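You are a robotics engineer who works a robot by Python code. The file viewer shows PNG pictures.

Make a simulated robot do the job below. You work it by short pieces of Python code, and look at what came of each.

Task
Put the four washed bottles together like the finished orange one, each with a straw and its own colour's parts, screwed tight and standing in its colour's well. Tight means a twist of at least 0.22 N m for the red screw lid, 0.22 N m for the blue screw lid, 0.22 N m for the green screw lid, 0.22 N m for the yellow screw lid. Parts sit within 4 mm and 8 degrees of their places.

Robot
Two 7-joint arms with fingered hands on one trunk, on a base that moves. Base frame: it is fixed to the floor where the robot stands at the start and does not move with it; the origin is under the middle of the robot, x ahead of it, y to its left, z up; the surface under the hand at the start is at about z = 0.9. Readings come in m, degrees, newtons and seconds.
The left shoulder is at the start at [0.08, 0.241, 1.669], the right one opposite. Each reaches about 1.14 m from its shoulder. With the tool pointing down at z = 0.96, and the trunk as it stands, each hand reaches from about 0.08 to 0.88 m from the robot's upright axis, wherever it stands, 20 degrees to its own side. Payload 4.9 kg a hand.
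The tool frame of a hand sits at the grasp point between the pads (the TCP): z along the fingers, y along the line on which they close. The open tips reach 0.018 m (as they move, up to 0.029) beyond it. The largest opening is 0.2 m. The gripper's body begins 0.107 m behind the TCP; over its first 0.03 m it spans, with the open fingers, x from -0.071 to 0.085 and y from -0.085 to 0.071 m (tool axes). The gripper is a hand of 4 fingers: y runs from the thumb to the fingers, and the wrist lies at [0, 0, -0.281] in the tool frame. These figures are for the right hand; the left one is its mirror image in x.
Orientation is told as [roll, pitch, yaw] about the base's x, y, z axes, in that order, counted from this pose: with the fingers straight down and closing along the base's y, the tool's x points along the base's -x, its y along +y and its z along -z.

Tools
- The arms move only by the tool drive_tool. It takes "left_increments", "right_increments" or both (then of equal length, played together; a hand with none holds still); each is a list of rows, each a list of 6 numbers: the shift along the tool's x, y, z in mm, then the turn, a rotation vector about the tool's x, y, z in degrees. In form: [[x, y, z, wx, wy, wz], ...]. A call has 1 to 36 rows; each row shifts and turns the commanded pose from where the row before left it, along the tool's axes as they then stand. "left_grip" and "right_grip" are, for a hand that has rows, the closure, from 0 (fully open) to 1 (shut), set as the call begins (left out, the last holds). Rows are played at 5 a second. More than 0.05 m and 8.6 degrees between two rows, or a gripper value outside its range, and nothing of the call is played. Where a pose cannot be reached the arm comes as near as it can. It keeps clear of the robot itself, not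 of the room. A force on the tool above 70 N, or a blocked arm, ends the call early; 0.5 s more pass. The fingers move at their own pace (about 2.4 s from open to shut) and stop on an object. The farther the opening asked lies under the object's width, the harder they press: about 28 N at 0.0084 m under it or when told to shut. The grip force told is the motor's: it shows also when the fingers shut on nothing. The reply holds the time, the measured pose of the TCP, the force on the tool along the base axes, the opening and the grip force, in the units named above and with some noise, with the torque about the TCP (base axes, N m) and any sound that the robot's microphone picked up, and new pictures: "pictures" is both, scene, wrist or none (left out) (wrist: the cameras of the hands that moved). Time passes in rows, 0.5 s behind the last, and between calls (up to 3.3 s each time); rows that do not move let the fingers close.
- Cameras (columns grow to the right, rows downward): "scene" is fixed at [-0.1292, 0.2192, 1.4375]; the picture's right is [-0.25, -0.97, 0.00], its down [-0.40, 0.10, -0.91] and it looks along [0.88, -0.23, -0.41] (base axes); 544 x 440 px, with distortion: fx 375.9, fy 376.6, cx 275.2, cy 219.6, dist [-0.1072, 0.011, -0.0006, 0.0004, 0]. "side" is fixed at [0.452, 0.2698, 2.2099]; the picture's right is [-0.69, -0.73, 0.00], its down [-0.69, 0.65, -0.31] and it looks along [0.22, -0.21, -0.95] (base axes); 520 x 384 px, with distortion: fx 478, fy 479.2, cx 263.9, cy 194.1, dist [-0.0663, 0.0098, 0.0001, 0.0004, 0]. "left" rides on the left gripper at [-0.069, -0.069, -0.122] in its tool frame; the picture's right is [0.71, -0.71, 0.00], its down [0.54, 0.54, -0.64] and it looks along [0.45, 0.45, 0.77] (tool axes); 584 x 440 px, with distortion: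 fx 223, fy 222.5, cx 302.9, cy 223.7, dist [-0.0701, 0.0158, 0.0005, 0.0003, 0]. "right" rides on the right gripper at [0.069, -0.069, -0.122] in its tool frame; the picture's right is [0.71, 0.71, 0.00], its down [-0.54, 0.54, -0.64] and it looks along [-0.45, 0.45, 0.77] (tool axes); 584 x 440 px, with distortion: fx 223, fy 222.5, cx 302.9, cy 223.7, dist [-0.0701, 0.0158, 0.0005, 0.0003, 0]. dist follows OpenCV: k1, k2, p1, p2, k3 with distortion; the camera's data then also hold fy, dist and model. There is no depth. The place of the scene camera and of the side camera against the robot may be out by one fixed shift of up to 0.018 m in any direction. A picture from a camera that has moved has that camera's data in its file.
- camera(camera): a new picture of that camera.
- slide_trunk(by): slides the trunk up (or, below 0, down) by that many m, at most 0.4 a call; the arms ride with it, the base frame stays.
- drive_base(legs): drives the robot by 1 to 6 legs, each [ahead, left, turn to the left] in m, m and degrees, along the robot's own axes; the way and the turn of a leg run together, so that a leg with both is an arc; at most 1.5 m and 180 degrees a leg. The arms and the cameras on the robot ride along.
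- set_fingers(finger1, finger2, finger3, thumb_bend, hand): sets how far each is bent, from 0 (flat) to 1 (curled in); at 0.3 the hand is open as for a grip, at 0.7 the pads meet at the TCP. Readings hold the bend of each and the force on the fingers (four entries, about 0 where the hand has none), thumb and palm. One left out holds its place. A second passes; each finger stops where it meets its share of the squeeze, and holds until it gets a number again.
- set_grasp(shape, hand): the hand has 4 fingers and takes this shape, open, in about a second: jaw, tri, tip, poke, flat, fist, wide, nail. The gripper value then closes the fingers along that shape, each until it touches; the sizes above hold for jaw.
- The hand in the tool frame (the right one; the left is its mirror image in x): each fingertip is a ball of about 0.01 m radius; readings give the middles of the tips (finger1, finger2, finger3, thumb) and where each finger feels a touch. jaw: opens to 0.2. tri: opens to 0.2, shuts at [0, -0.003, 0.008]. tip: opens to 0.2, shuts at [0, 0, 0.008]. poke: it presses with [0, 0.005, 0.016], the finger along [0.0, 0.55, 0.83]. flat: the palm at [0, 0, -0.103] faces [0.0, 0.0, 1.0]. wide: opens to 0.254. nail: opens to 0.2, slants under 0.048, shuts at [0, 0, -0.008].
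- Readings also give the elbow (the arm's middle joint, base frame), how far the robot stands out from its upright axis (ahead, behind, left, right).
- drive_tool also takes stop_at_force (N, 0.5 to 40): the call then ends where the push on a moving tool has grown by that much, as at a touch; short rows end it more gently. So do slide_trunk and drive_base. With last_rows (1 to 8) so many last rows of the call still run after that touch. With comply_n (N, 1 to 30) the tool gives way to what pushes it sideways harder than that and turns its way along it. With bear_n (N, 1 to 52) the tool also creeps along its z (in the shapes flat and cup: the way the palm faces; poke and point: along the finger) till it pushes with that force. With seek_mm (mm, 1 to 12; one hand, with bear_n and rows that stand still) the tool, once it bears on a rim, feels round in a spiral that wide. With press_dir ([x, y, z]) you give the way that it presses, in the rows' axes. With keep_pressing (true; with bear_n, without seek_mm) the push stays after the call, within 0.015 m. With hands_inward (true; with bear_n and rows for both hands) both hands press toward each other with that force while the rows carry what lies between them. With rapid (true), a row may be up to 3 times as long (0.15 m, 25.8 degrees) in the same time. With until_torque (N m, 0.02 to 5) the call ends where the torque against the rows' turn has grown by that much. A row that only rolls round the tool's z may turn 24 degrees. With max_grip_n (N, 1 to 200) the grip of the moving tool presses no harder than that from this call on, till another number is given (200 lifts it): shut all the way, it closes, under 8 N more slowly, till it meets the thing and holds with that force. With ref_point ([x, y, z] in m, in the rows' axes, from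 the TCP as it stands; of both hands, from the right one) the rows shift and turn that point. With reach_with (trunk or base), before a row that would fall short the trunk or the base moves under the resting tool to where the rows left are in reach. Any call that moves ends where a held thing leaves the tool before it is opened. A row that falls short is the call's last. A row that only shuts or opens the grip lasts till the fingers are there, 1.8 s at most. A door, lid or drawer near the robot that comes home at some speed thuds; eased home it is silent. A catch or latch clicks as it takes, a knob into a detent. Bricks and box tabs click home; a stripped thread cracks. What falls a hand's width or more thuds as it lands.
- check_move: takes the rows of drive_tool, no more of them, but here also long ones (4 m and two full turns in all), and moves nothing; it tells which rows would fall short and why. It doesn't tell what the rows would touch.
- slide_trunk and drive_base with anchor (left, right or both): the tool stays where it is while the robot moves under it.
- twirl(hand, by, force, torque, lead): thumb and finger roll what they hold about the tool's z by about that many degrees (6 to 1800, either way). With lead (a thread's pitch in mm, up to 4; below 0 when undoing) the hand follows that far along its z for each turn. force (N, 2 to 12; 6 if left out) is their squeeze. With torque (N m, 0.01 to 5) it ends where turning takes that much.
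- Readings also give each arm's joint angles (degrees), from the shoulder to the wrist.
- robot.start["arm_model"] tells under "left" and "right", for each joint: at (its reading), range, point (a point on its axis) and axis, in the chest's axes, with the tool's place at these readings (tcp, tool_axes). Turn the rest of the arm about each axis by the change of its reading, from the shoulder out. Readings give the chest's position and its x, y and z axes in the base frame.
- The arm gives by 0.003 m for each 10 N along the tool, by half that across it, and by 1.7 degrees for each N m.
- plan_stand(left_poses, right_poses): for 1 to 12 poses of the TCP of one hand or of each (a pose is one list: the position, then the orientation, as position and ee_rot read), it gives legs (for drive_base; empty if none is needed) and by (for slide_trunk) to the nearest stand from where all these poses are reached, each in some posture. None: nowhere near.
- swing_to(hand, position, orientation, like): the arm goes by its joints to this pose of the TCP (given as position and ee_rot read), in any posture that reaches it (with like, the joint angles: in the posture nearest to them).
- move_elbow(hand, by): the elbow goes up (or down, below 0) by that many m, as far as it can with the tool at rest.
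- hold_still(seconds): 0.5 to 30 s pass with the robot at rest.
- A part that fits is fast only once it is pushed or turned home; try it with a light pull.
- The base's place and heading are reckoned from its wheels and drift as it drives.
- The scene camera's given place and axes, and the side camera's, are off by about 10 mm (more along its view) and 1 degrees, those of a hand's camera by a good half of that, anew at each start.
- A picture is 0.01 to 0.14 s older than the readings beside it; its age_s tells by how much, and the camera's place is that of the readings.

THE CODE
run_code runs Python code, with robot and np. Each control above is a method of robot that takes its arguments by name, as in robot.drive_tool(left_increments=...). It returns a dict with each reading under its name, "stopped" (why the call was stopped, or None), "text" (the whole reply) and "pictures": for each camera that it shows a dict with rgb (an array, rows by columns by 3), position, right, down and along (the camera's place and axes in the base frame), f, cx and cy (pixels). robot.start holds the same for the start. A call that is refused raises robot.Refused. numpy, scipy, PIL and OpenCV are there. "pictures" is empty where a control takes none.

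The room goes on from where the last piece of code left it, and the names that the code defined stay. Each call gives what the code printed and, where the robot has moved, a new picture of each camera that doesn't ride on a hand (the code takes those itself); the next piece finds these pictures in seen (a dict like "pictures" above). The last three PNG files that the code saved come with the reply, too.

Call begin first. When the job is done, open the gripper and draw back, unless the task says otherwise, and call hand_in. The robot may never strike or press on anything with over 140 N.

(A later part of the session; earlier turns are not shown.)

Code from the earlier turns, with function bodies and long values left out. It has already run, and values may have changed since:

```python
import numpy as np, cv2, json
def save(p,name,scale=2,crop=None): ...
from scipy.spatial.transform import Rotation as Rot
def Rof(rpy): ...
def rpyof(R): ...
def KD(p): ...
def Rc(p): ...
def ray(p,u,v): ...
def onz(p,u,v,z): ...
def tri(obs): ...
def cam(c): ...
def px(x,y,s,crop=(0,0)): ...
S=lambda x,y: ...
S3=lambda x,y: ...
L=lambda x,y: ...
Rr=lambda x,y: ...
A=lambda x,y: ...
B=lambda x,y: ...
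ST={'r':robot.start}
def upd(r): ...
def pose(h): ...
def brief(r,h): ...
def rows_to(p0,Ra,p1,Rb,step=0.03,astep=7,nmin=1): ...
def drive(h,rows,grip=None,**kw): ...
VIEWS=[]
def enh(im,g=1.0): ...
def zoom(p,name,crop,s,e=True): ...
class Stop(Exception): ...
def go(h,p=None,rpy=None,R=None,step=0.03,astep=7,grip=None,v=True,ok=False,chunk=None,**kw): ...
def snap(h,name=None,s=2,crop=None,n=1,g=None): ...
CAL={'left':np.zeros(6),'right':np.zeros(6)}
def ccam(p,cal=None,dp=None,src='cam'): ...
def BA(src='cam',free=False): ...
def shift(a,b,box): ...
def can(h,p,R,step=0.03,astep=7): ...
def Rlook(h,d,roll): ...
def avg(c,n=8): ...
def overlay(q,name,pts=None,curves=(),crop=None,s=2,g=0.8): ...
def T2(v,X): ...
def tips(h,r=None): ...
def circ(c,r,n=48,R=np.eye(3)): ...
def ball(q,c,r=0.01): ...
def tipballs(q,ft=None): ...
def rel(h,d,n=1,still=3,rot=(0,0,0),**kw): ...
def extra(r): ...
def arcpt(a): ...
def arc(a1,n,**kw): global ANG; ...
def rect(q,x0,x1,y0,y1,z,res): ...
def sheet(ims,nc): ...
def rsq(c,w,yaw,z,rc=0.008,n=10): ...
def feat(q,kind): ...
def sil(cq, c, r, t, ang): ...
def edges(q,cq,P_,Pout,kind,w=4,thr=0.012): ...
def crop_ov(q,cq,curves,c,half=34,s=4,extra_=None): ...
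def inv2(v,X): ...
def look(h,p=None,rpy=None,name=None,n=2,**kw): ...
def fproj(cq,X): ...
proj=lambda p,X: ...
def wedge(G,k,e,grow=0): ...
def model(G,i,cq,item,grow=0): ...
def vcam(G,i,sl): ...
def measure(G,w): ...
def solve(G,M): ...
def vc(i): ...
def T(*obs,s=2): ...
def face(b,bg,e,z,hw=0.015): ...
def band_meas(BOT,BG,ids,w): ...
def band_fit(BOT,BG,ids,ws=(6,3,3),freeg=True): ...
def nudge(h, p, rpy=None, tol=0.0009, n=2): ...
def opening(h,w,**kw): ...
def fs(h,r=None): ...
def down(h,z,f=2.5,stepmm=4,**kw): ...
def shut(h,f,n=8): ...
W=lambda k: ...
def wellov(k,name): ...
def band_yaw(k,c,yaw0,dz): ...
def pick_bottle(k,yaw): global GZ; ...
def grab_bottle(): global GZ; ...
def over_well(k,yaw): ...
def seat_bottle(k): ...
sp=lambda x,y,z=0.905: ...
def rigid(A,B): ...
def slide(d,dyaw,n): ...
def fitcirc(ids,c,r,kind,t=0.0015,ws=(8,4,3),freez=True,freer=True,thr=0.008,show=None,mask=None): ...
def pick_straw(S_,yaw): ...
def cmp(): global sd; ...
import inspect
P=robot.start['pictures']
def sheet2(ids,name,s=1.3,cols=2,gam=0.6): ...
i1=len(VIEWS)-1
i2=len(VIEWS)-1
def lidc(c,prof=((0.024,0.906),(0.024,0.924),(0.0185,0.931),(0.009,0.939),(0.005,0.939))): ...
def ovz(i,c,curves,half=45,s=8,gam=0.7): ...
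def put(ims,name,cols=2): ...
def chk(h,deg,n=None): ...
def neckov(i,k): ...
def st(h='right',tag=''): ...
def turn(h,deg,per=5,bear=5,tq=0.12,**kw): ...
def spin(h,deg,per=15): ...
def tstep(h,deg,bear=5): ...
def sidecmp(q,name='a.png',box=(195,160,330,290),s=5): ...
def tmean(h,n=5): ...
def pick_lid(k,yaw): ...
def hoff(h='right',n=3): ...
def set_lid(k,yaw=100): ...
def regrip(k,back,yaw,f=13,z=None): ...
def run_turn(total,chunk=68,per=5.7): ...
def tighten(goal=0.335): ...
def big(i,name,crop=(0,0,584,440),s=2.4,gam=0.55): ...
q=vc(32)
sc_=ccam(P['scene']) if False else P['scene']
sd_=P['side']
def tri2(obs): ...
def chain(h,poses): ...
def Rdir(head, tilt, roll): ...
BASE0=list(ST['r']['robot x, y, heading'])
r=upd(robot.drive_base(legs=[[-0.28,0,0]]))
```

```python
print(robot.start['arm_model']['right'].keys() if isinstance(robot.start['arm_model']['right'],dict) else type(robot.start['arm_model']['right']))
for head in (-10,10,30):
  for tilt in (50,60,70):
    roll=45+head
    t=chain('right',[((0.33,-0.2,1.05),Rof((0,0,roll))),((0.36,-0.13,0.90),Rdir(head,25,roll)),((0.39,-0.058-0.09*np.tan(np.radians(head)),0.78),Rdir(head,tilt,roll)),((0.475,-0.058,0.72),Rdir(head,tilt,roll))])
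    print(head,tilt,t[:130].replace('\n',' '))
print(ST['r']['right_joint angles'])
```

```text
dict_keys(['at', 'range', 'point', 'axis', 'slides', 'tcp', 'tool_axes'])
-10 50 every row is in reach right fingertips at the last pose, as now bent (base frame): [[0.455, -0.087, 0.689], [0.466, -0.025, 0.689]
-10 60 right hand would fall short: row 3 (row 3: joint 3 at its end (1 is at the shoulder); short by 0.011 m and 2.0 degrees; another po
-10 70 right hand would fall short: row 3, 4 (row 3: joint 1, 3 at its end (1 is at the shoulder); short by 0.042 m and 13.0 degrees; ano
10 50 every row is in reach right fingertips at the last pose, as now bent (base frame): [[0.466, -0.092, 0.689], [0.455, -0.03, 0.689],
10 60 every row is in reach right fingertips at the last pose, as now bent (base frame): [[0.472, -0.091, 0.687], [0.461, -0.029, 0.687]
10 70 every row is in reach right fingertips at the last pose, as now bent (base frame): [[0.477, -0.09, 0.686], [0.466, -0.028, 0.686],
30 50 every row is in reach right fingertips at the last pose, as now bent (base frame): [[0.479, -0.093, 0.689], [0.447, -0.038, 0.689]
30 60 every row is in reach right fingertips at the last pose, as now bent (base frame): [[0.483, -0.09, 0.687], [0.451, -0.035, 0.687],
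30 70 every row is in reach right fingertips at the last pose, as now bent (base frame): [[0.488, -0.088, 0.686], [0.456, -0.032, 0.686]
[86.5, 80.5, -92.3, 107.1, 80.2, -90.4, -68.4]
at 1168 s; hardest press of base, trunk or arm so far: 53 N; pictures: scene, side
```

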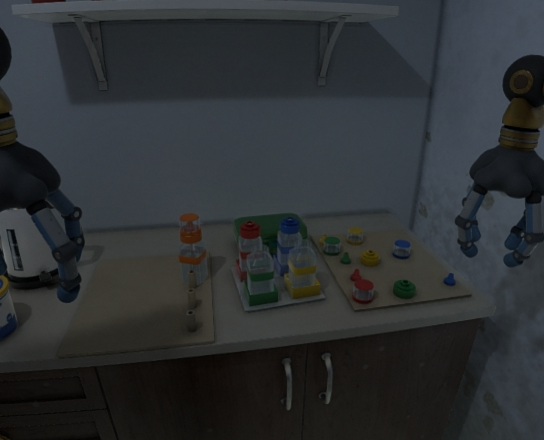

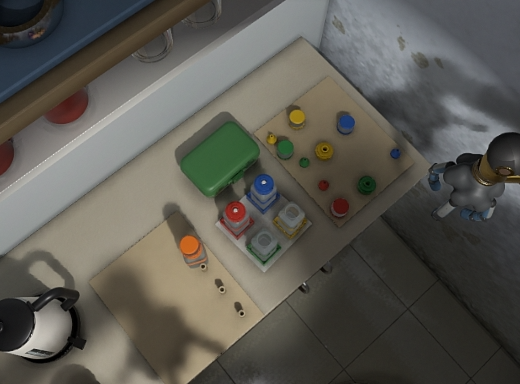

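```python
opening('right',0.06)
go('right',(0.33,-0.2,1.05),(0,0,55))
go('right',(0.34,-0.13,0.90),R=Rdir(10,25,55))
RD=Rdir(10,70,55)
go('right',(0.37,-0.10,0.78),R=RD)
q=look('right',n=3); i1=len(VIEWS)-1; zoom(q,'a.png',(100,0,500,330),3)
go('right',(0.40,-0.07,0.74),R=RD,stop_at_force=6)
q=look('right',n=3); i2=len(VIEWS)-1; zoom(q,'b.png',(100,0,500,330),3); print(i1,i2)
```

```text
right t=1174.0 pos [ 0.3292 -0.2007  1.0497] rot [-0.1, 0.0, 55.2] F [-0.3, 0.2, 0.4] T [-0.01, 0.03, -0.03] open 0.0603 gf 0.0 stop None
   elbow [-0.0275, -0.4114, 1.3913] out [0.657, 0.3, 0.614, 0.761] q [87.3, 78.2, -104.8, 120.9, 72.0, -83.6, -108.3]
right t=1177.2 pos [ 0.3423 -0.1308  0.9004] rot [-18.2, -17.1, 57.8] F [-0.1, 0.4, 0.0] T [-0.02, 0.02, -0.02] open 0.0603 gf 0.0 stop None
   elbow [-0.1089, -0.3699, 1.272] out [0.657, 0.3, 0.614, 0.726] q [98.0, 63.9, -126.1, 122.3, 33.7, -56.4, -101.0]
right hand would fall short: row 6, 7 (row 6: joint 1, 3 at its end (1 is at the shoulder); short by 0.003 m and 1.0 degrees; another posture of the arm reaches the last pose; with reach_with the robot looks for a place from which the rows are in reach)
right fingertips at the last pose, as now bent (base frame): [[0.372, -0.125, 0.751], [0.363, -0.071, 0.751], [0.381, -0.067, 0.804], [0.391, -0.123, 0.803]]
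Traceback (most recent call last):
  File "code130", line 5, in <module>
    go('right',(0.37,-0.10,0.78),R=RD)
    ~~^^^^^^^^^^^^^^^^^^^^^^^^^^^^^^^^
  File "code15", line 10, in go
    if 'every row is in reach' not in c['text']: print(c['text']); raise Stop('reach')
                                                                   ^^^^^^^^^^^^^^^^^^^
Stop: reach
at 1177 s; hardest press of base, trunk or arm so far: 53 N; pictures: scene, side
```

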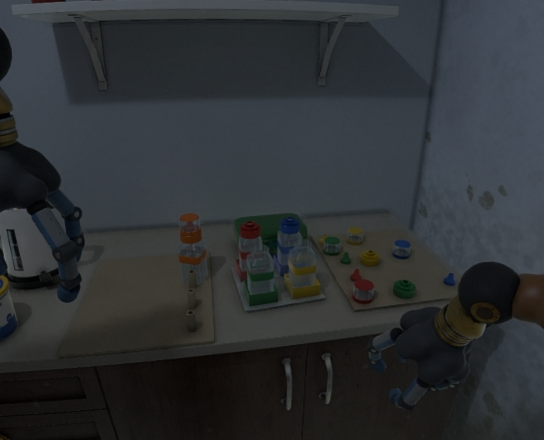

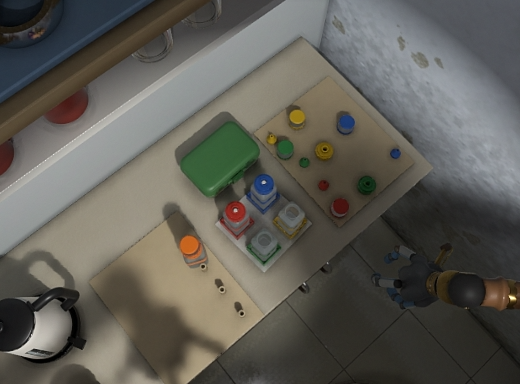

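```python
RD=Rdir(14,64,59)
go('right',(0.37,-0.10,0.78),R=RD,stop_at_force=8)
q=look('right',n=3); i1=len(VIEWS)-1; zoom(q,'a.png',(100,0,500,330),3)
go('right',(0.41,-0.07,0.74),R=RD,stop_at_force=6)
q=look('right',n=3); i2=len(VIEWS)-1; zoom(q,'b.png',(100,0,500,330),3); print(i1,i2)
```

```text
right t=1183.3 pos [ 0.37   -0.096   0.7809] rot [-55.3, -39.8, 80.0] F [-0.1, -0.3, 0.0] T [-0.01, -0.02, 0.02] open 0.0603 gf 0.0 stop None
   elbow [-0.1568, -0.2943, 1.1806] out [0.657, 0.3, 0.614, 0.646] q [106.6, 50.0, -145.9, 93.5, -90.6, -17.5, -3.6]
view 113 [ 0.3704 -0.0966  0.7802] [-55.3392 -39.6552  80.0307]
right t=1187.9 pos [ 0.4095 -0.0731  0.7374] rot [-55.4, -39.6, 80.1] F [-0.3, 0.4, 1.1] T [-0.01, -0.01, 0.02] open 0.0603 gf 0.1 stop None
   elbow [-0.0825, -0.2879, 1.1645] out [0.656, 0.3, 0.614, 0.637] q [93.5, 47.0, -144.3, 84.1, -88.0, -24.4, 0.6]
view 114 [ 0.4092 -0.0734  0.7396] [-55.4059 -39.7362  80.1979]
113 114
at 1189 s; hardest press of base, trunk or arm so far: 53 N; pictures: scene, side, a.png, b.png
```

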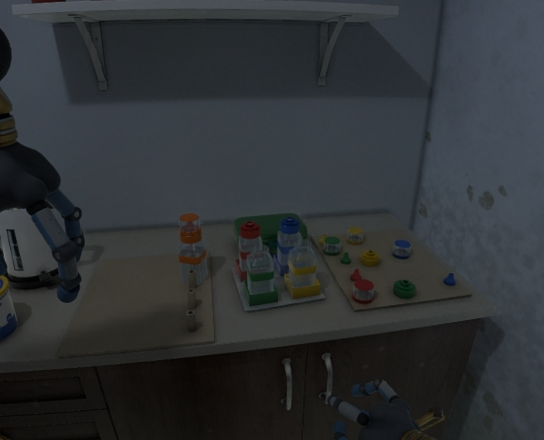

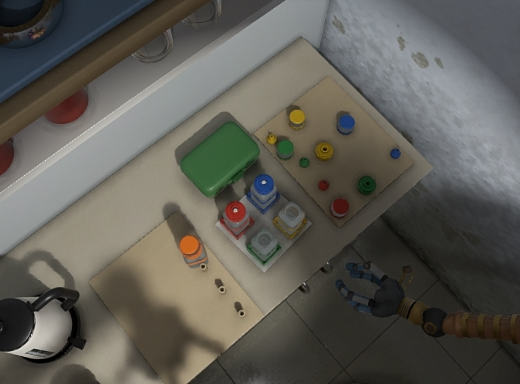

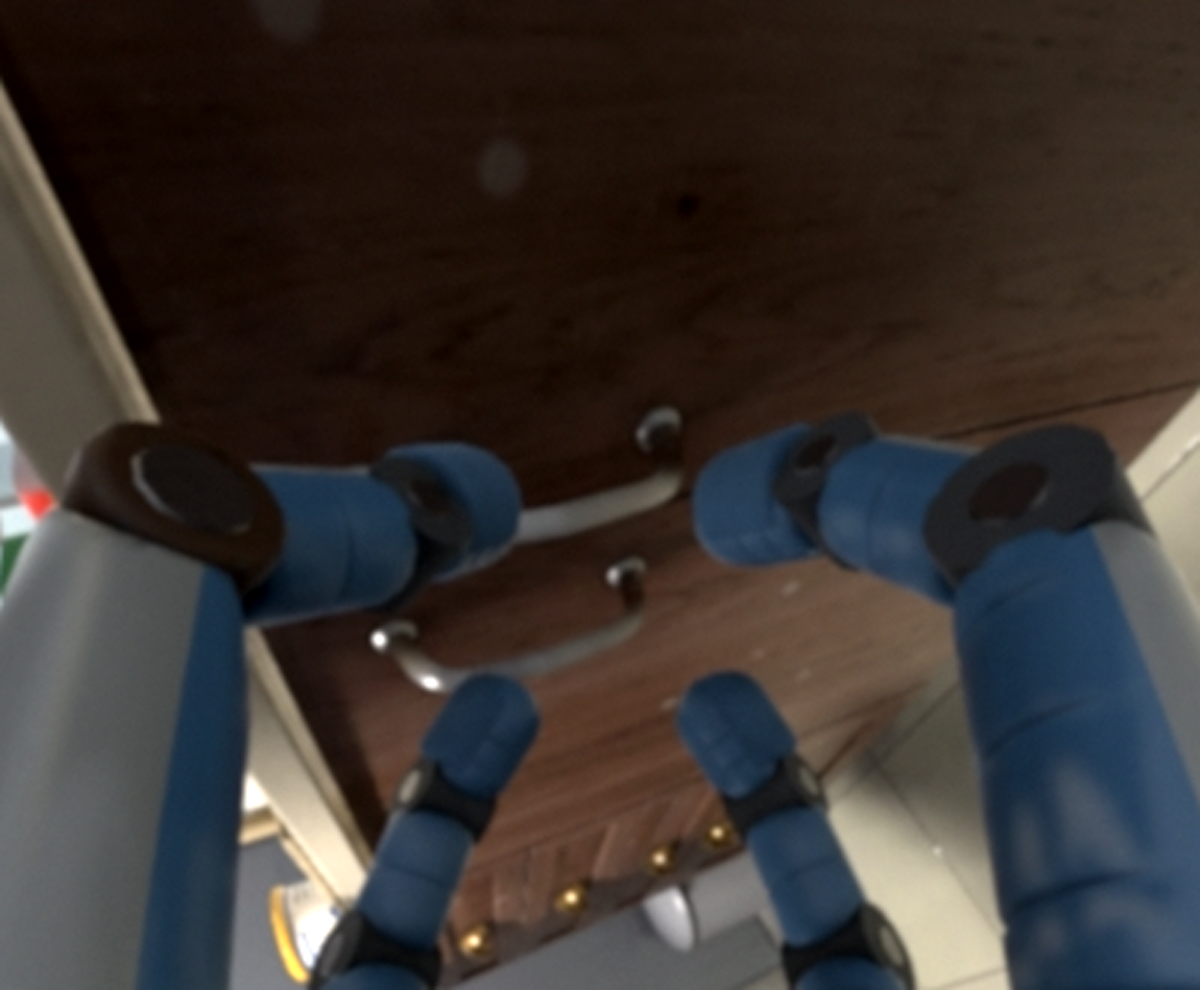

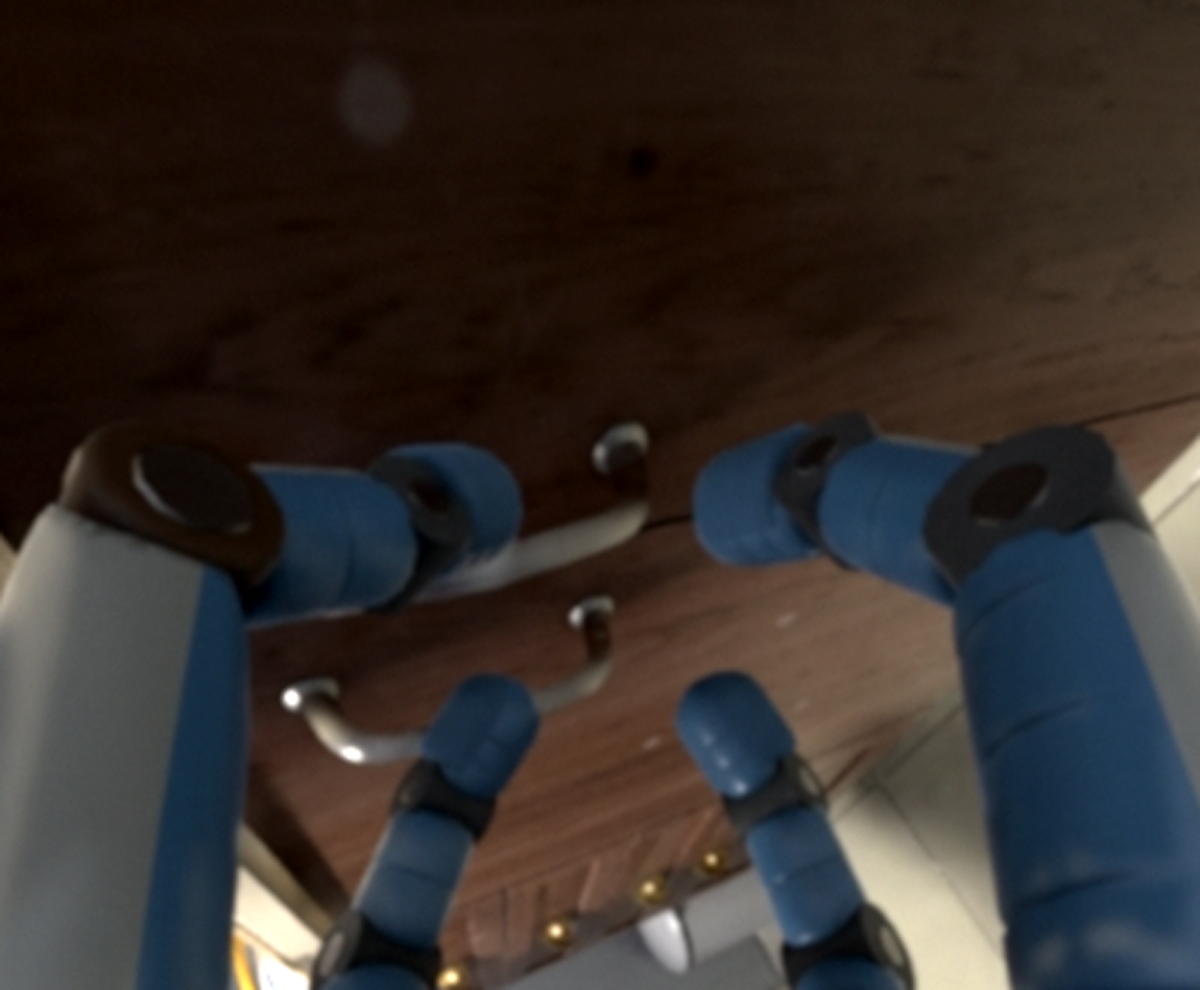

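```python
def t3(*obs):
    return tri2([(vc(i),100+(x+.5)/3-.5,(y+.5)/3-.5) for i,x,y in obs])
def tri2(obs):
    A=np.zeros((3,3));b=np.zeros(3)
    for q,u,v in obs:
        o=np.array(q['position']); d=np.array(ray(q,u,v)[-1] if isinstance(ray(q,u,v),tuple) else ray(q,u,v)); d=d/np.linalg.norm(d); M_=np.eye(3)-np.outer(d,d); A+=M_; b+=M_@o
    return np.round(np.linalg.solve(A,b),4)
print('R low mount',t3((113,659,430),(114,621,450)))
print('R low bend',t3((113,668,485),(114,635,515)))
print('L top mount',t3((113,394,637),(114,310,695)))
print('L low mount',t3((113,626,573),(114,591,612)))
print('L top bend',t3((113,432,680),(114,354,750)))
print('knot',t3((113,687,203),(114,640,161)),'spot',t3((113,502,167),(114,375,102)))
print(tips('right'))
```

```text
R low mount [ 0.5211 -0.038   0.6739]
R low bend [ 0.5163 -0.0076  0.6658]
L top mount [0.517  0.0484 0.8115]
L low mount [0.5253 0.0592 0.6761]
L top bend [0.4876 0.0531 0.8014]
knot [ 0.4987 -0.1407  0.6935] spot [ 0.5041 -0.1514  0.7543]
[[ 0.411  -0.1006  0.709 ]
 [ 0.3976 -0.0473  0.7092]
 [ 0.4215 -0.0411  0.7587]
 [ 0.4352 -0.0964  0.7589]]
at 1189 s; hardest press of base, trunk or arm so far: 53 N; pictures: none, as the robot has not moved
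```

```python
go('right',(0.42,-0.065,0.665),R=RD,stop_at_force=6)
q=look('right',n=3); zoom(q,'a.png',(100,0,500,330),3)
```

```text
right t=1192.2 pos [ 0.4198 -0.0649  0.6677] rot [-55.3, -39.4, 80.5] F [-0.4, -0.3, 0.7] T [0.01, -0.02, 0.01] open 0.0603 gf 0.0 stop None
   elbow [-0.0293, -0.2458, 1.1338] out [0.657, 0.3, 0.615, 0.593] q [82.5, 41.5, -143.3, 67.2, -98.3, -30.6, 16.9]
view 115 [ 0.4208 -0.0643  0.6667] [-55.4118 -39.2991  80.546 ]
at 1193 s; hardest press of base, trunk or arm so far: 53 N; pictures: scene, side, a.png
```

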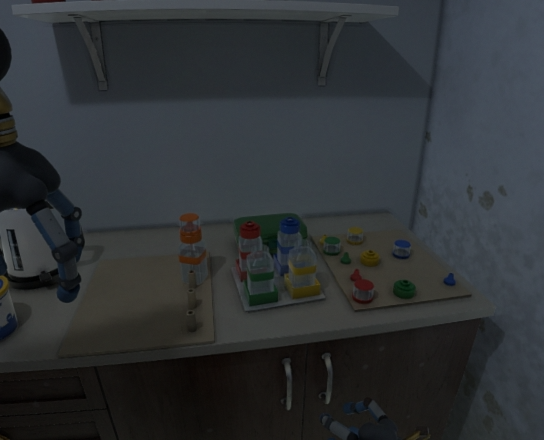

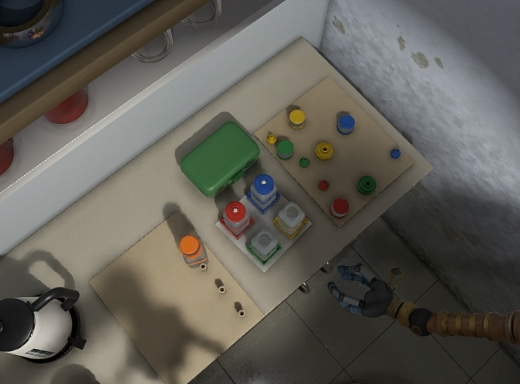

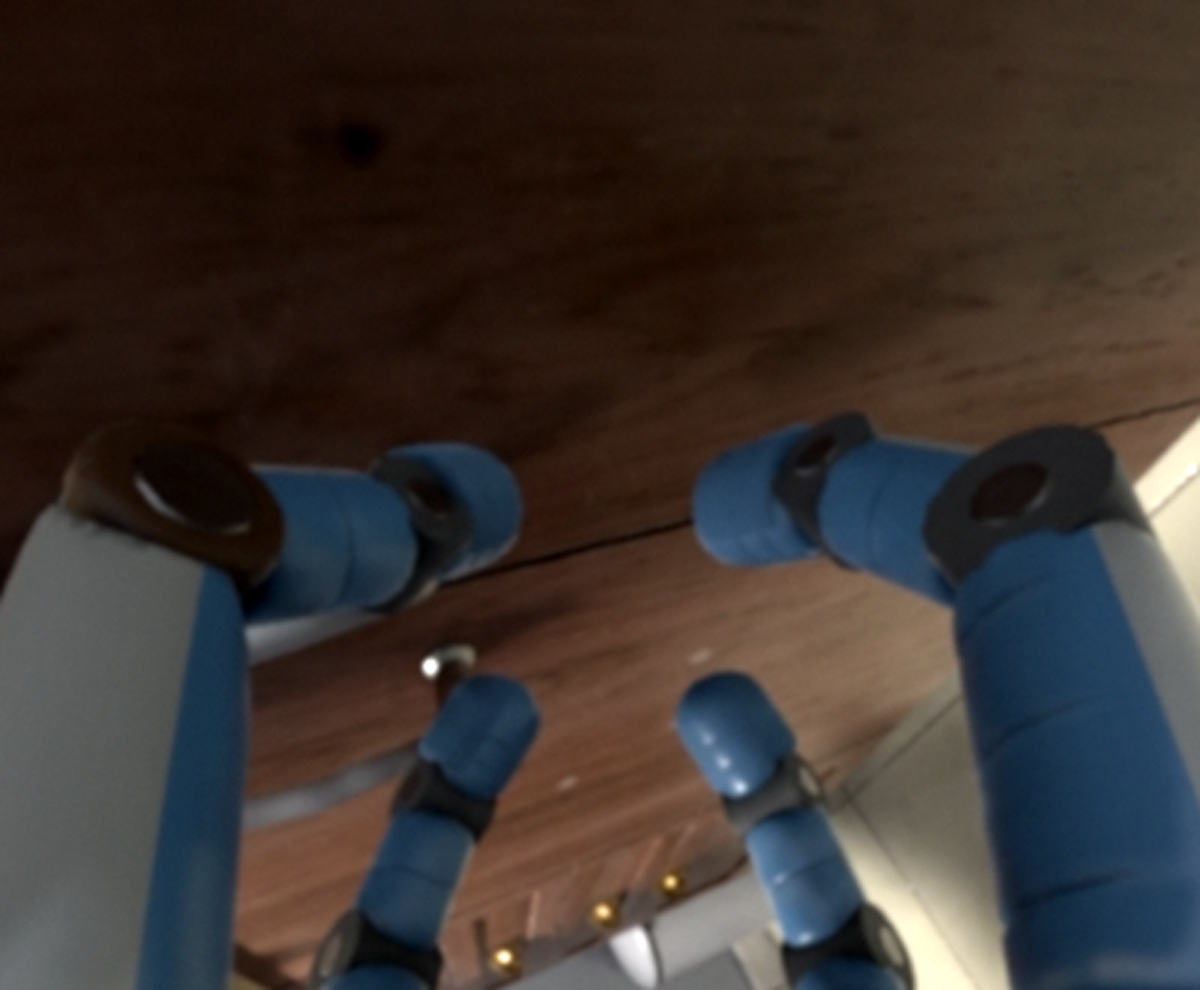

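```python
Lm=t3((113,626,573),(114,591,612),(115,448,661)); Kn=t3((113,687,203),(114,640,161),(115,357,142)); print(Lm,Kn)
def onx(i,x,y,x0,y0,sl):
    q=vc(i); o=np.array(q['position']); d=np.array(ray(q,100+(x+.5)/3-.5,(y+.5)/3-.5)); 
    t=(x0+sl*(o[1]-y0)-o[0])/(d[0]-sl*d[1]); return np.round(o+t*d,4)
sl=(Lm[0]-Kn[0])/(Lm[1]-Kn[1]); print(sl)
Rm=onx(114,621,450,Lm[0],Lm[1],sl); print('R low mount',Rm, onx(113,659,430,Lm[0],Lm[1],sl), 'L top', onx(114,310,695,Lm[0],Lm[1],sl))
for so in (0.025,0.03,0.035,0.04): print(so, onx(114,520,560,Lm[0]-so,Lm[1],sl), onx(113,560,520,Lm[0]-so,Lm[1],sl), onx(115,300,790,Lm[0]-so,Lm[1],sl))
```

```text
[0.5153 0.0469 0.6825] [ 0.5044 -0.1388  0.69  ]
0.05869682283252569
R low mount [[ 0.5261 -0.0442  0.9553]
 [ 0.7506 -0.6217  0.6995]] [[ 0.5343 -0.0306  1.0338]
 [ 0.8748 -0.669   0.715 ]] L top [[ 0.5225 -0.0522  0.9615]
 [ 0.6892 -0.7588  0.8053]]
0.025 [[ 0.4963 -0.0696  0.9328]
 [ 0.6692 -0.6289  0.7421]] [[ 0.5047 -0.0567  1.0115]
 [ 0.7968 -0.6878  0.7605]] [[ 0.4899 -0.0754  0.8553]
 [ 0.5629 -0.6792  0.7413]]
0.03 [[ 0.4906 -0.0737  0.9279]
 [ 0.6576 -0.6139  0.7437]] [[ 0.4989 -0.061   1.0066]
 [ 0.783  -0.6749  0.7624]] [[ 0.4844 -0.0794  0.8502]
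 [ 0.5547 -0.6608  0.7405]]
0.035 [[ 0.4849 -0.0778  0.923 ]
 [ 0.646  -0.5989  0.7453]] [[ 0.4931 -0.0652  1.0017]
 [ 0.7693 -0.662   0.7644]] [[ 0.4789 -0.0833  0.8452]
 [ 0.5465 -0.6424  0.7397]]
0.04 [[ 0.4793 -0.082   0.9181]
 [ 0.6344 -0.5839  0.747 ]] [[ 0.4873 -0.0695  0.9968]
 [ 0.7556 -0.6491  0.7663]] [[ 0.4734 -0.0872  0.8402]
 [ 0.5383 -0.624   0.7388]]
at 1193 s; hardest press of base, trunk or arm so far: 53 N; pictures: none, as the robot has not moved
```

```python
def onx(i,x,y,x0,y0,sl):
    o,d=ray(vc(i),100+(x+.5)/3-.5,(y+.5)/3-.5); o=np.array(o); d=np.array(d)
    t=(x0+sl*(o[1]-y0)-o[0])/(d[0]-sl*d[1]); return np.round(o+t*d,4)
print('R low mount',onx(114,621,450,Lm[0],Lm[1],sl), onx(113,659,430,Lm[0],Lm[1],sl), 'L top', onx(114,310,695,Lm[0],Lm[1],sl))
for so in (0.025,0.03,0.035,0.04): print(so, onx(114,520,560,Lm[0]-so,Lm[1],sl), onx(113,560,520,Lm[0]-so,Lm[1],sl), onx(115,300,790,Lm[0]-so,Lm[1],sl))
```

```text
R low mount [ 0.5098 -0.0476  0.681 ] [ 0.5099 -0.0459  0.6812] L top [0.5152 0.0454 0.8114]
0.025 [ 0.4858 -0.0302  0.7293] [ 0.4858 -0.0297  0.7386] [0.4916 0.0691 0.7537]
0.03 [ 0.4805 -0.0356  0.7314] [ 0.4805 -0.0347  0.7411] [0.4861 0.0598 0.7524]
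0.035 [ 0.4751 -0.0411  0.7334] [ 0.4752 -0.0397  0.7437] [0.4805 0.0505 0.7511]
0.04 [ 0.4698 -0.0466  0.7355] [ 0.4699 -0.0447  0.7462] [0.475  0.0413 0.7498]
at 1193 s; hardest press of base, trunk or arm so far: 53 N; pictures: none, as the robot has not moved
```

```python
tg=np.array([0.471,-0.0475,0.745])
go('right',tg-0.05*RD[:,2],R=RD,stop_at_force=6)
go('right',tg,R=RD,step=0.005,stop_at_force=3); fs('right')
if not ST['r']['stopped']:
    shut('right',10); st()
q=look('right',n=2); zoom(q,'a.png',(100,0,500,330),3)
```

```text
right t=1197.6 pos [ 0.4268 -0.0581  0.7626] rot [-55.3, -39.3, 80.5] F [0.2, -0.5, 0.1] T [0.02, 0.01, 0.01] open 0.0603 gf 0.0 stop None
   elbow [-0.0916, -0.2794, 1.1604] out [0.656, 0.3, 0.614, 0.633] q [95.6, 45.9, -141.2, 88.1, -79.4, -20.1, -11.5]
right t=1200.8 pos [ 0.4709 -0.0461  0.7479] rot [-55.4, -39.5, 80.5] F [-1.3, -0.3, -0.7] T [-0.01, 0.0, -0.03] open 0.0603 gf 0.1 stop stopped in row 4 (right hand): the force on the tool changed by as much as was asked; the commanded pose now lies on the row's line, as far along as the tool got
   elbow [-0.0564, -0.2584, 1.1398] out [0.683, 0.3, 0.615, 0.611] q [89.1, 42.2, -135.2, 81.3, -80.9, -18.7, -9.1]
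7, -9.1]
right_elbow: [-0.0564, -0.2584, 1.1398]
right joints allow a turn about the tool's z of: [180.0, -170.0]
trunk travel left (down, up): [-0.509, 0.331]
robot x, y, heading: [-0.18, 0.2594, 0.8]
stands out: [0.683, 0.3, 0.615, 0.611]
chest position: [-0.1713, 0.2591, 1.4913]
chest axes: [[0.9999, 0.0126, -0.0034], [-0.0125, 0.9999, 0.0004], [0.0034, -0.0003, 1.0]]
hardest press of base, trunk or arm so far: 53 N
stops so far: 2
stopped in row 4 (right hand): the force on the tool changed by as much as was asked; the commanded pose now lies on the row's line, as far along as the tool got
Traceback (most recent call last):
  File "code136", line 3, in <module>
    go('right',tg,R=RD,step=0.005,stop_at_force=3); fs('right')
    ~~^^^^^^^^^^^^^^^^^^^^^^^^^^^^^^^^^^^^^^^^^^^^
  File "code15", line 21, in go
    if r['stopped'] and not ok: print(r['text'][-600:]); raise Stop(r['stopped'])
                                                         ^^^^^^^^^^^^^^^^^^^^^^^^
Stop: stopped in row 4 (right hand): the force on the tool changed by as much as was asked; the commanded pose now lies on the row's line, as far along as the tool got
at 1201 s; hardest press of base, trunk or arm so far: 53 N; pictures: scene, side
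```

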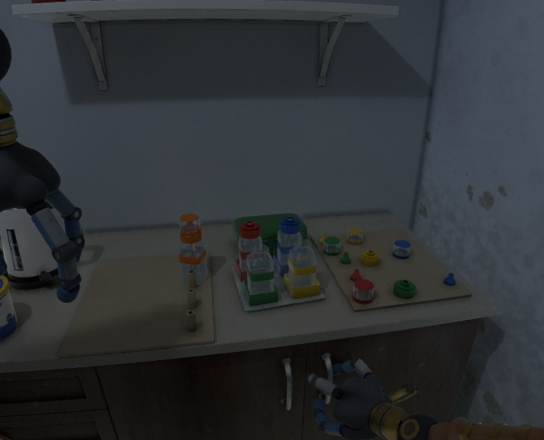

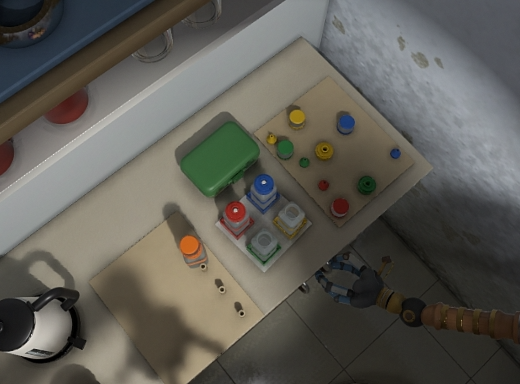

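```python
rel('right',[-2,0,0]); shut('right',10); st()
q=look('right',n=2); zoom(q,'a.png',(170,80,430,300),4); print(tips('right'))
```

```text
right pos [0.4694, -0.0458, 0.7469] open 0.0095 gf 9.9 ff [8.7, 8.3, 0.0, 0.1, 0.0, 0.1] F [2.69, 0.36, -0.37] T [0.0, 0.0, 0.0] ['right_touch: [[0.0101, 0.0026, 0.0041], [0.0028, 0.0128, 0.0049], -, -]'] None
 p [ 0.4694 -0.0458  0.7469] rpy [-55.3 -39.4  80.4] F [2.8, 0.4, 0.3] T [0.0, 0.0, 0.0] op 0.0095 gf 9.9 [] 
view 116 [ 0.4697 -0.0464  0.7475] [-55.2927 -39.4633  80.3771]
[[ 0.4736 -0.0552  0.7354]
 [ 0.4669 -0.0339  0.7335]
 [ 0.4752 -0.037   0.7475]
 [ 0.4795 -0.0506  0.7505]]
at 1208 s; hardest press of base, trunk or arm so far: 53 N; pictures: scene, side, a.png
```

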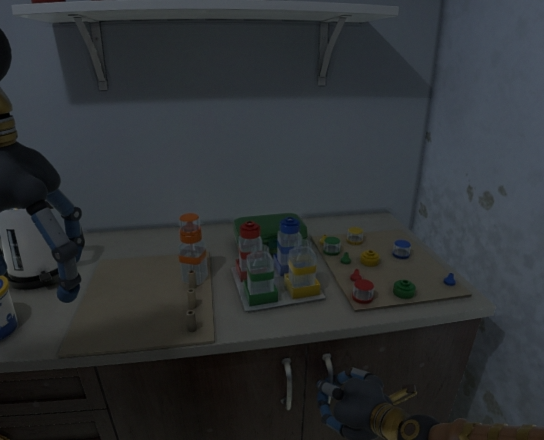

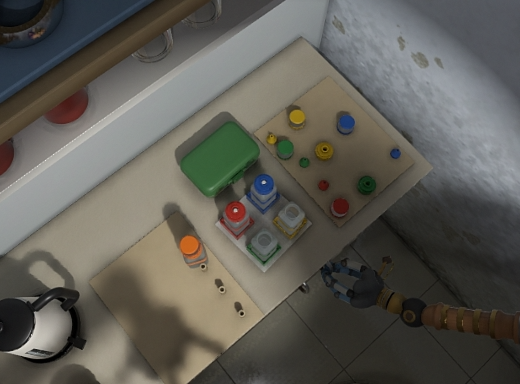

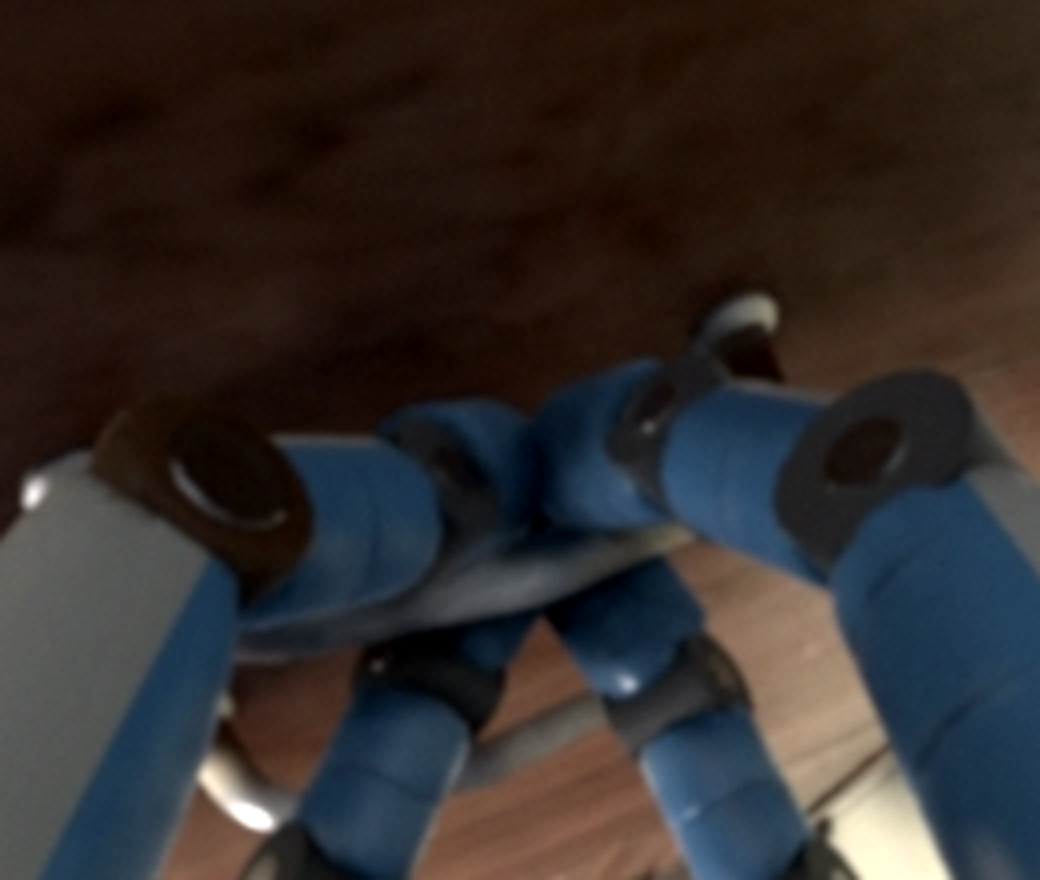

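```python
p0=pose('right')[0].copy()
rel('right',[-12,0.7,0],n=12,still=0,stop_at_force=9); st(); fs('right'); print((pose('right')[0]-p0)*1000)
q=look('right',n=2); zoom(q,'a.png',(170,80,430,300),4)
```

```text
p [ 0.461  -0.0466  0.7482] rpy [-55.5 -39.3  80.4] F [8.2, -0.9, 0.1] T [0.01, -0.01, 0.06] op 0.0096 gf 10.0 [] 
right pos [0.461, -0.0466, 0.7482] open 0.0096 gf 10.0 ff [9.8, 8.8, 0.0, 0.1, 0.0, 0.1] F [8.2, -0.9, 0.1] T [0.01, -0.01, 0.06] ['right_touch: [[0.0098, 0.0046, 0.0038], [0.0003, 0.0123, 0.0049], -, -]'] None
[-8.4 -0.7  1.3]
view 117 [ 0.4591 -0.0467  0.748 ] [-55.3793 -39.3212  80.4394]
at 1211 s; hardest press of base, trunk or arm so far: 53 N; pictures: scene, side, a.png
```

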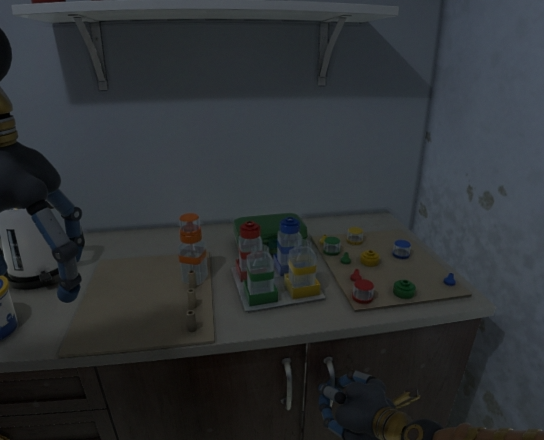

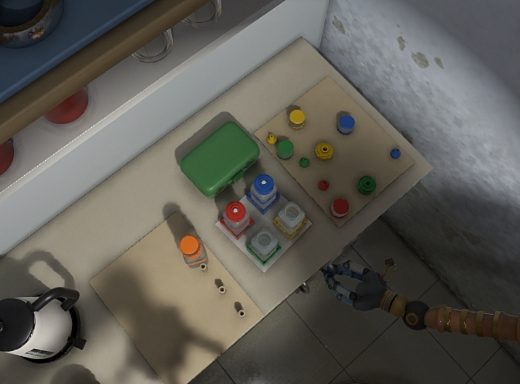

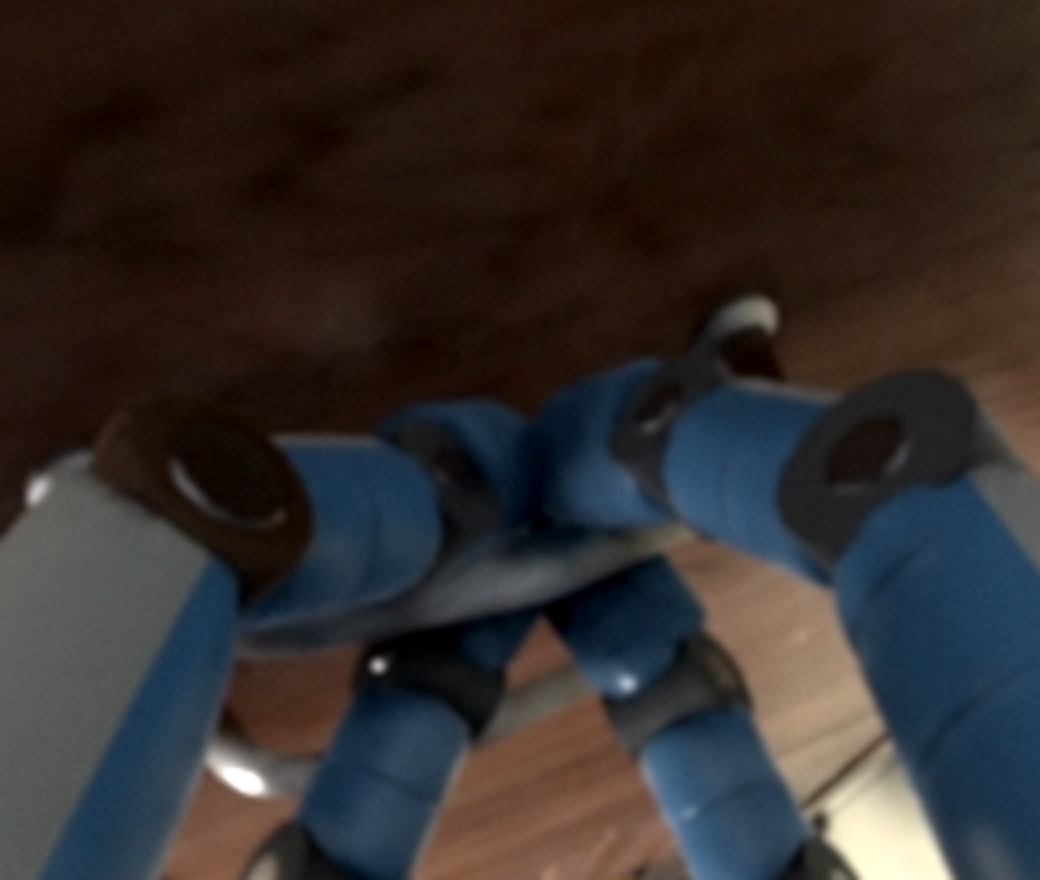

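```python
qs=cam('scene'); zoom(qs,'a.png',(230,280,544,440),4)
o,d=ray(P['scene'],1075/2.4,800/2.4)
def planehit(q,u,v,x0=0.5153,y0=0.0469,sl=0.0587):
    o,d=ray(q,u,v); o=np.array(o); d=np.array(d); t=(x0+sl*(o[1]-y0)-o[0])/(d[0]-sl*d[1]); return np.round(o+t*d,4)
print(planehit(qs,479,325),planehit(qs,448,430),'gap',planehit(qs,306,350),'left door left edge',planehit(qs,98,372), 'handle top', planehit(qs,286,362))
```

```text
[ 0.4825 -0.5111  0.7771] [ 0.4816 -0.5268  0.3311] gap [ 0.5112 -0.0231  0.7921] left door left edge [0.539  0.4512 0.8048] handle top [0.514  0.0253 0.7628]
at 1211 s; hardest press of base, trunk or arm so far: 53 N; pictures: a.png
```

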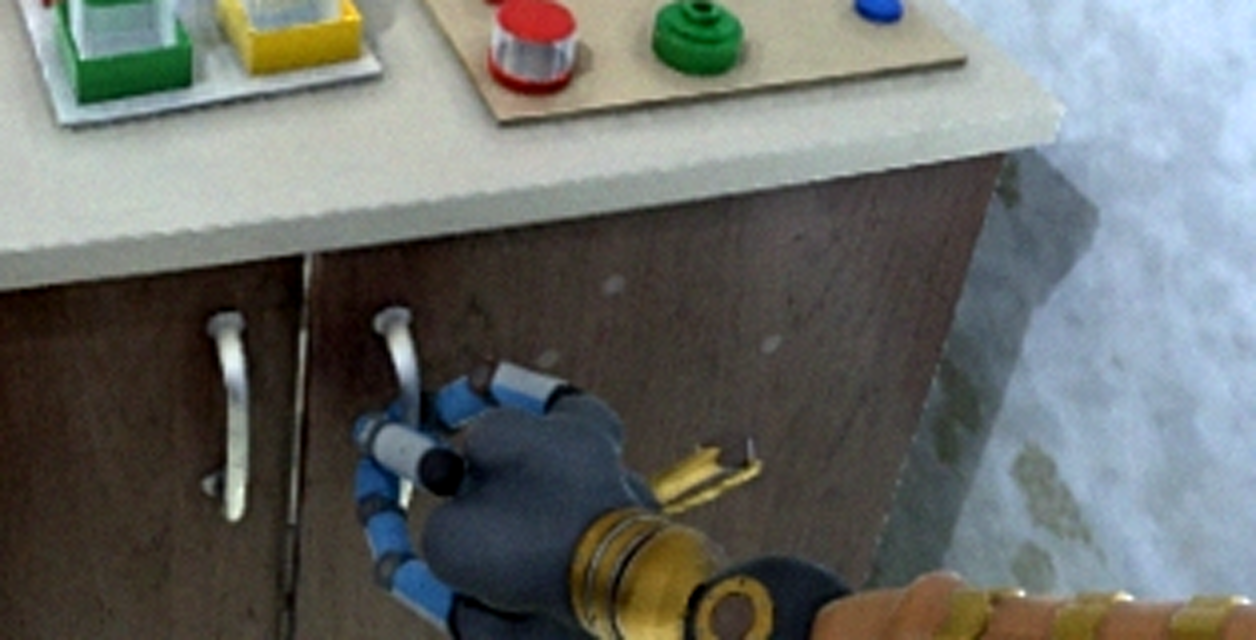

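```python
HG=np.array([0.487,-0.445]); PD0=np.array([0.4697,-0.0464,0.7475])
def door_ang():
    a=pose('right')[0][:2]-HG; b=PD0[:2]-HG
    return np.degrees(np.arctan2(a[1],a[0])-np.arctan2(b[1],b[0]))
def door_step(dth,turnfrac=0.4,n=6):
    p,R=pose('right'); Rz=Rot.from_rotvec([0,0,np.radians(dth)]).as_matrix()
    p1=p.copy(); p1[:2]=HG+(Rz[:2,:2]@(p[:2]-HG)); p1[2]=PD0[2]
    R1=Rot.from_rotvec([0,0,np.radians(dth*turnfrac)]).as_matrix()@R
    rows=[list(map(float,x)) for x in rows_to(p,R,p1,R1,step=0.02,astep=5,nmin=n)]
    c=robot.check_move(right_increments=rows)['text']
    if 'every row is in reach' not in c: print(c[:200]); raise Stop('reach')
    r=upd(robot.drive_tool(right_increments=rows,comply_n=5))
    print('ang %.1f'%door_ang(),'rad %.4f'%np.linalg.norm(pose('right')[0][:2]-HG),np.round(pose('right')[0],3),'F',r['right_ft_force'],'op',r['right_opening'],'elb',r['right_elbow'],'q',r['right_joint angles'],r['stopped'])
    if r['stopped'] or np.linalg.norm(r['right_ft_force'])>18 or r['right_elbow'][1]<-0.43: raise Stop('door')
for k in range(4): door_step(6)
```

```text
ang 7.8 rad 0.4002 [ 0.416 -0.051  0.748] F [1.8, -1.0, -0.6] op 0.0096 elb [-0.0834, -0.2841, 1.1595] q [93.3, 46.4, -143.2, 85.3, -88.0, -22.0, -1.8] None
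ang 10.1 rad 0.4003 [ 0.4   -0.054  0.747] F [0.0, -1.0, 0.0] op 0.0 elb [-0.0853, -0.2915, 1.1648] q [93.9, 48.1, -145.4, 86.4, -89.7, -23.1, 0.4] stopped in row 4 (right hand): the held thing left the tool; the commanded pose is now the measured one
Traceback (most recent call last):
  File "code140", line 15, in <module>
    for k in range(4): door_step(6)
                       ~~~~~~~~~^^^
  File "code140", line 14, in door_step
    if r['stopped'] or np.linalg.norm(r['right_ft_force'])>18 or r['right_elbow'][1]<-0.43: raise Stop('door')
                                                                                            ^^^^^^^^^^^^^^^^^^
Stop: door
at 1214 s; hardest press of base, trunk or arm so far: 53 N; pictures: scene, side
```

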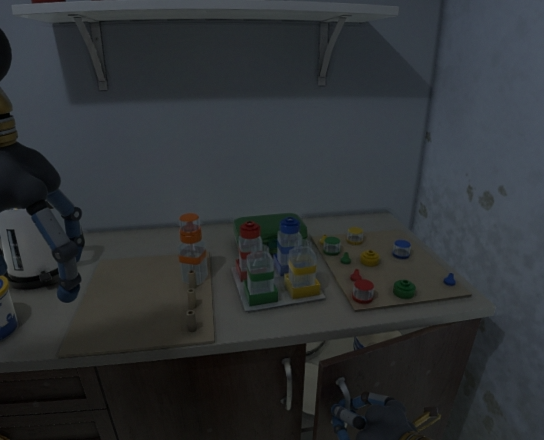

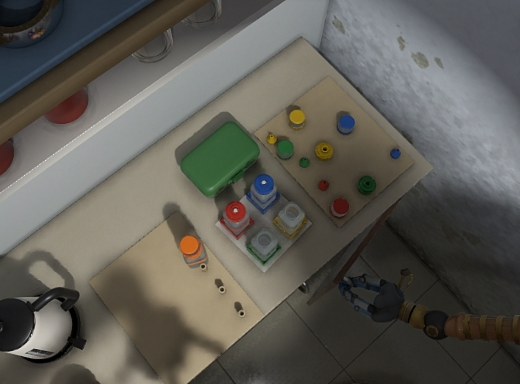

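```python
q=look('right',n=2); zoom(q,'a.png',(170,80,430,300),4); fs('right')
qs=avg('scene',3); zoom(qs,'b.png',(270,310,450,440),6)
```

```text
view 118 [ 0.3988 -0.055   0.7476] [-55.312  -39.4343  83.4211]
right pos [0.3993, -0.0546, 0.7473] open 0.0 gf 9.5 ff [0.0, 0.1, 0.0, 0.0, 0.8, 0.0] F [0.36, -0.61, 0.06] T [0.03, -0.03, -0.01] ['right_touch: [-, -, -, [-0.0062, -0.0145, -0.0156]]'] None
at 1215 s; hardest press of base, trunk or arm so far: 53 N; pictures: scene, side, a.png, b.png
```

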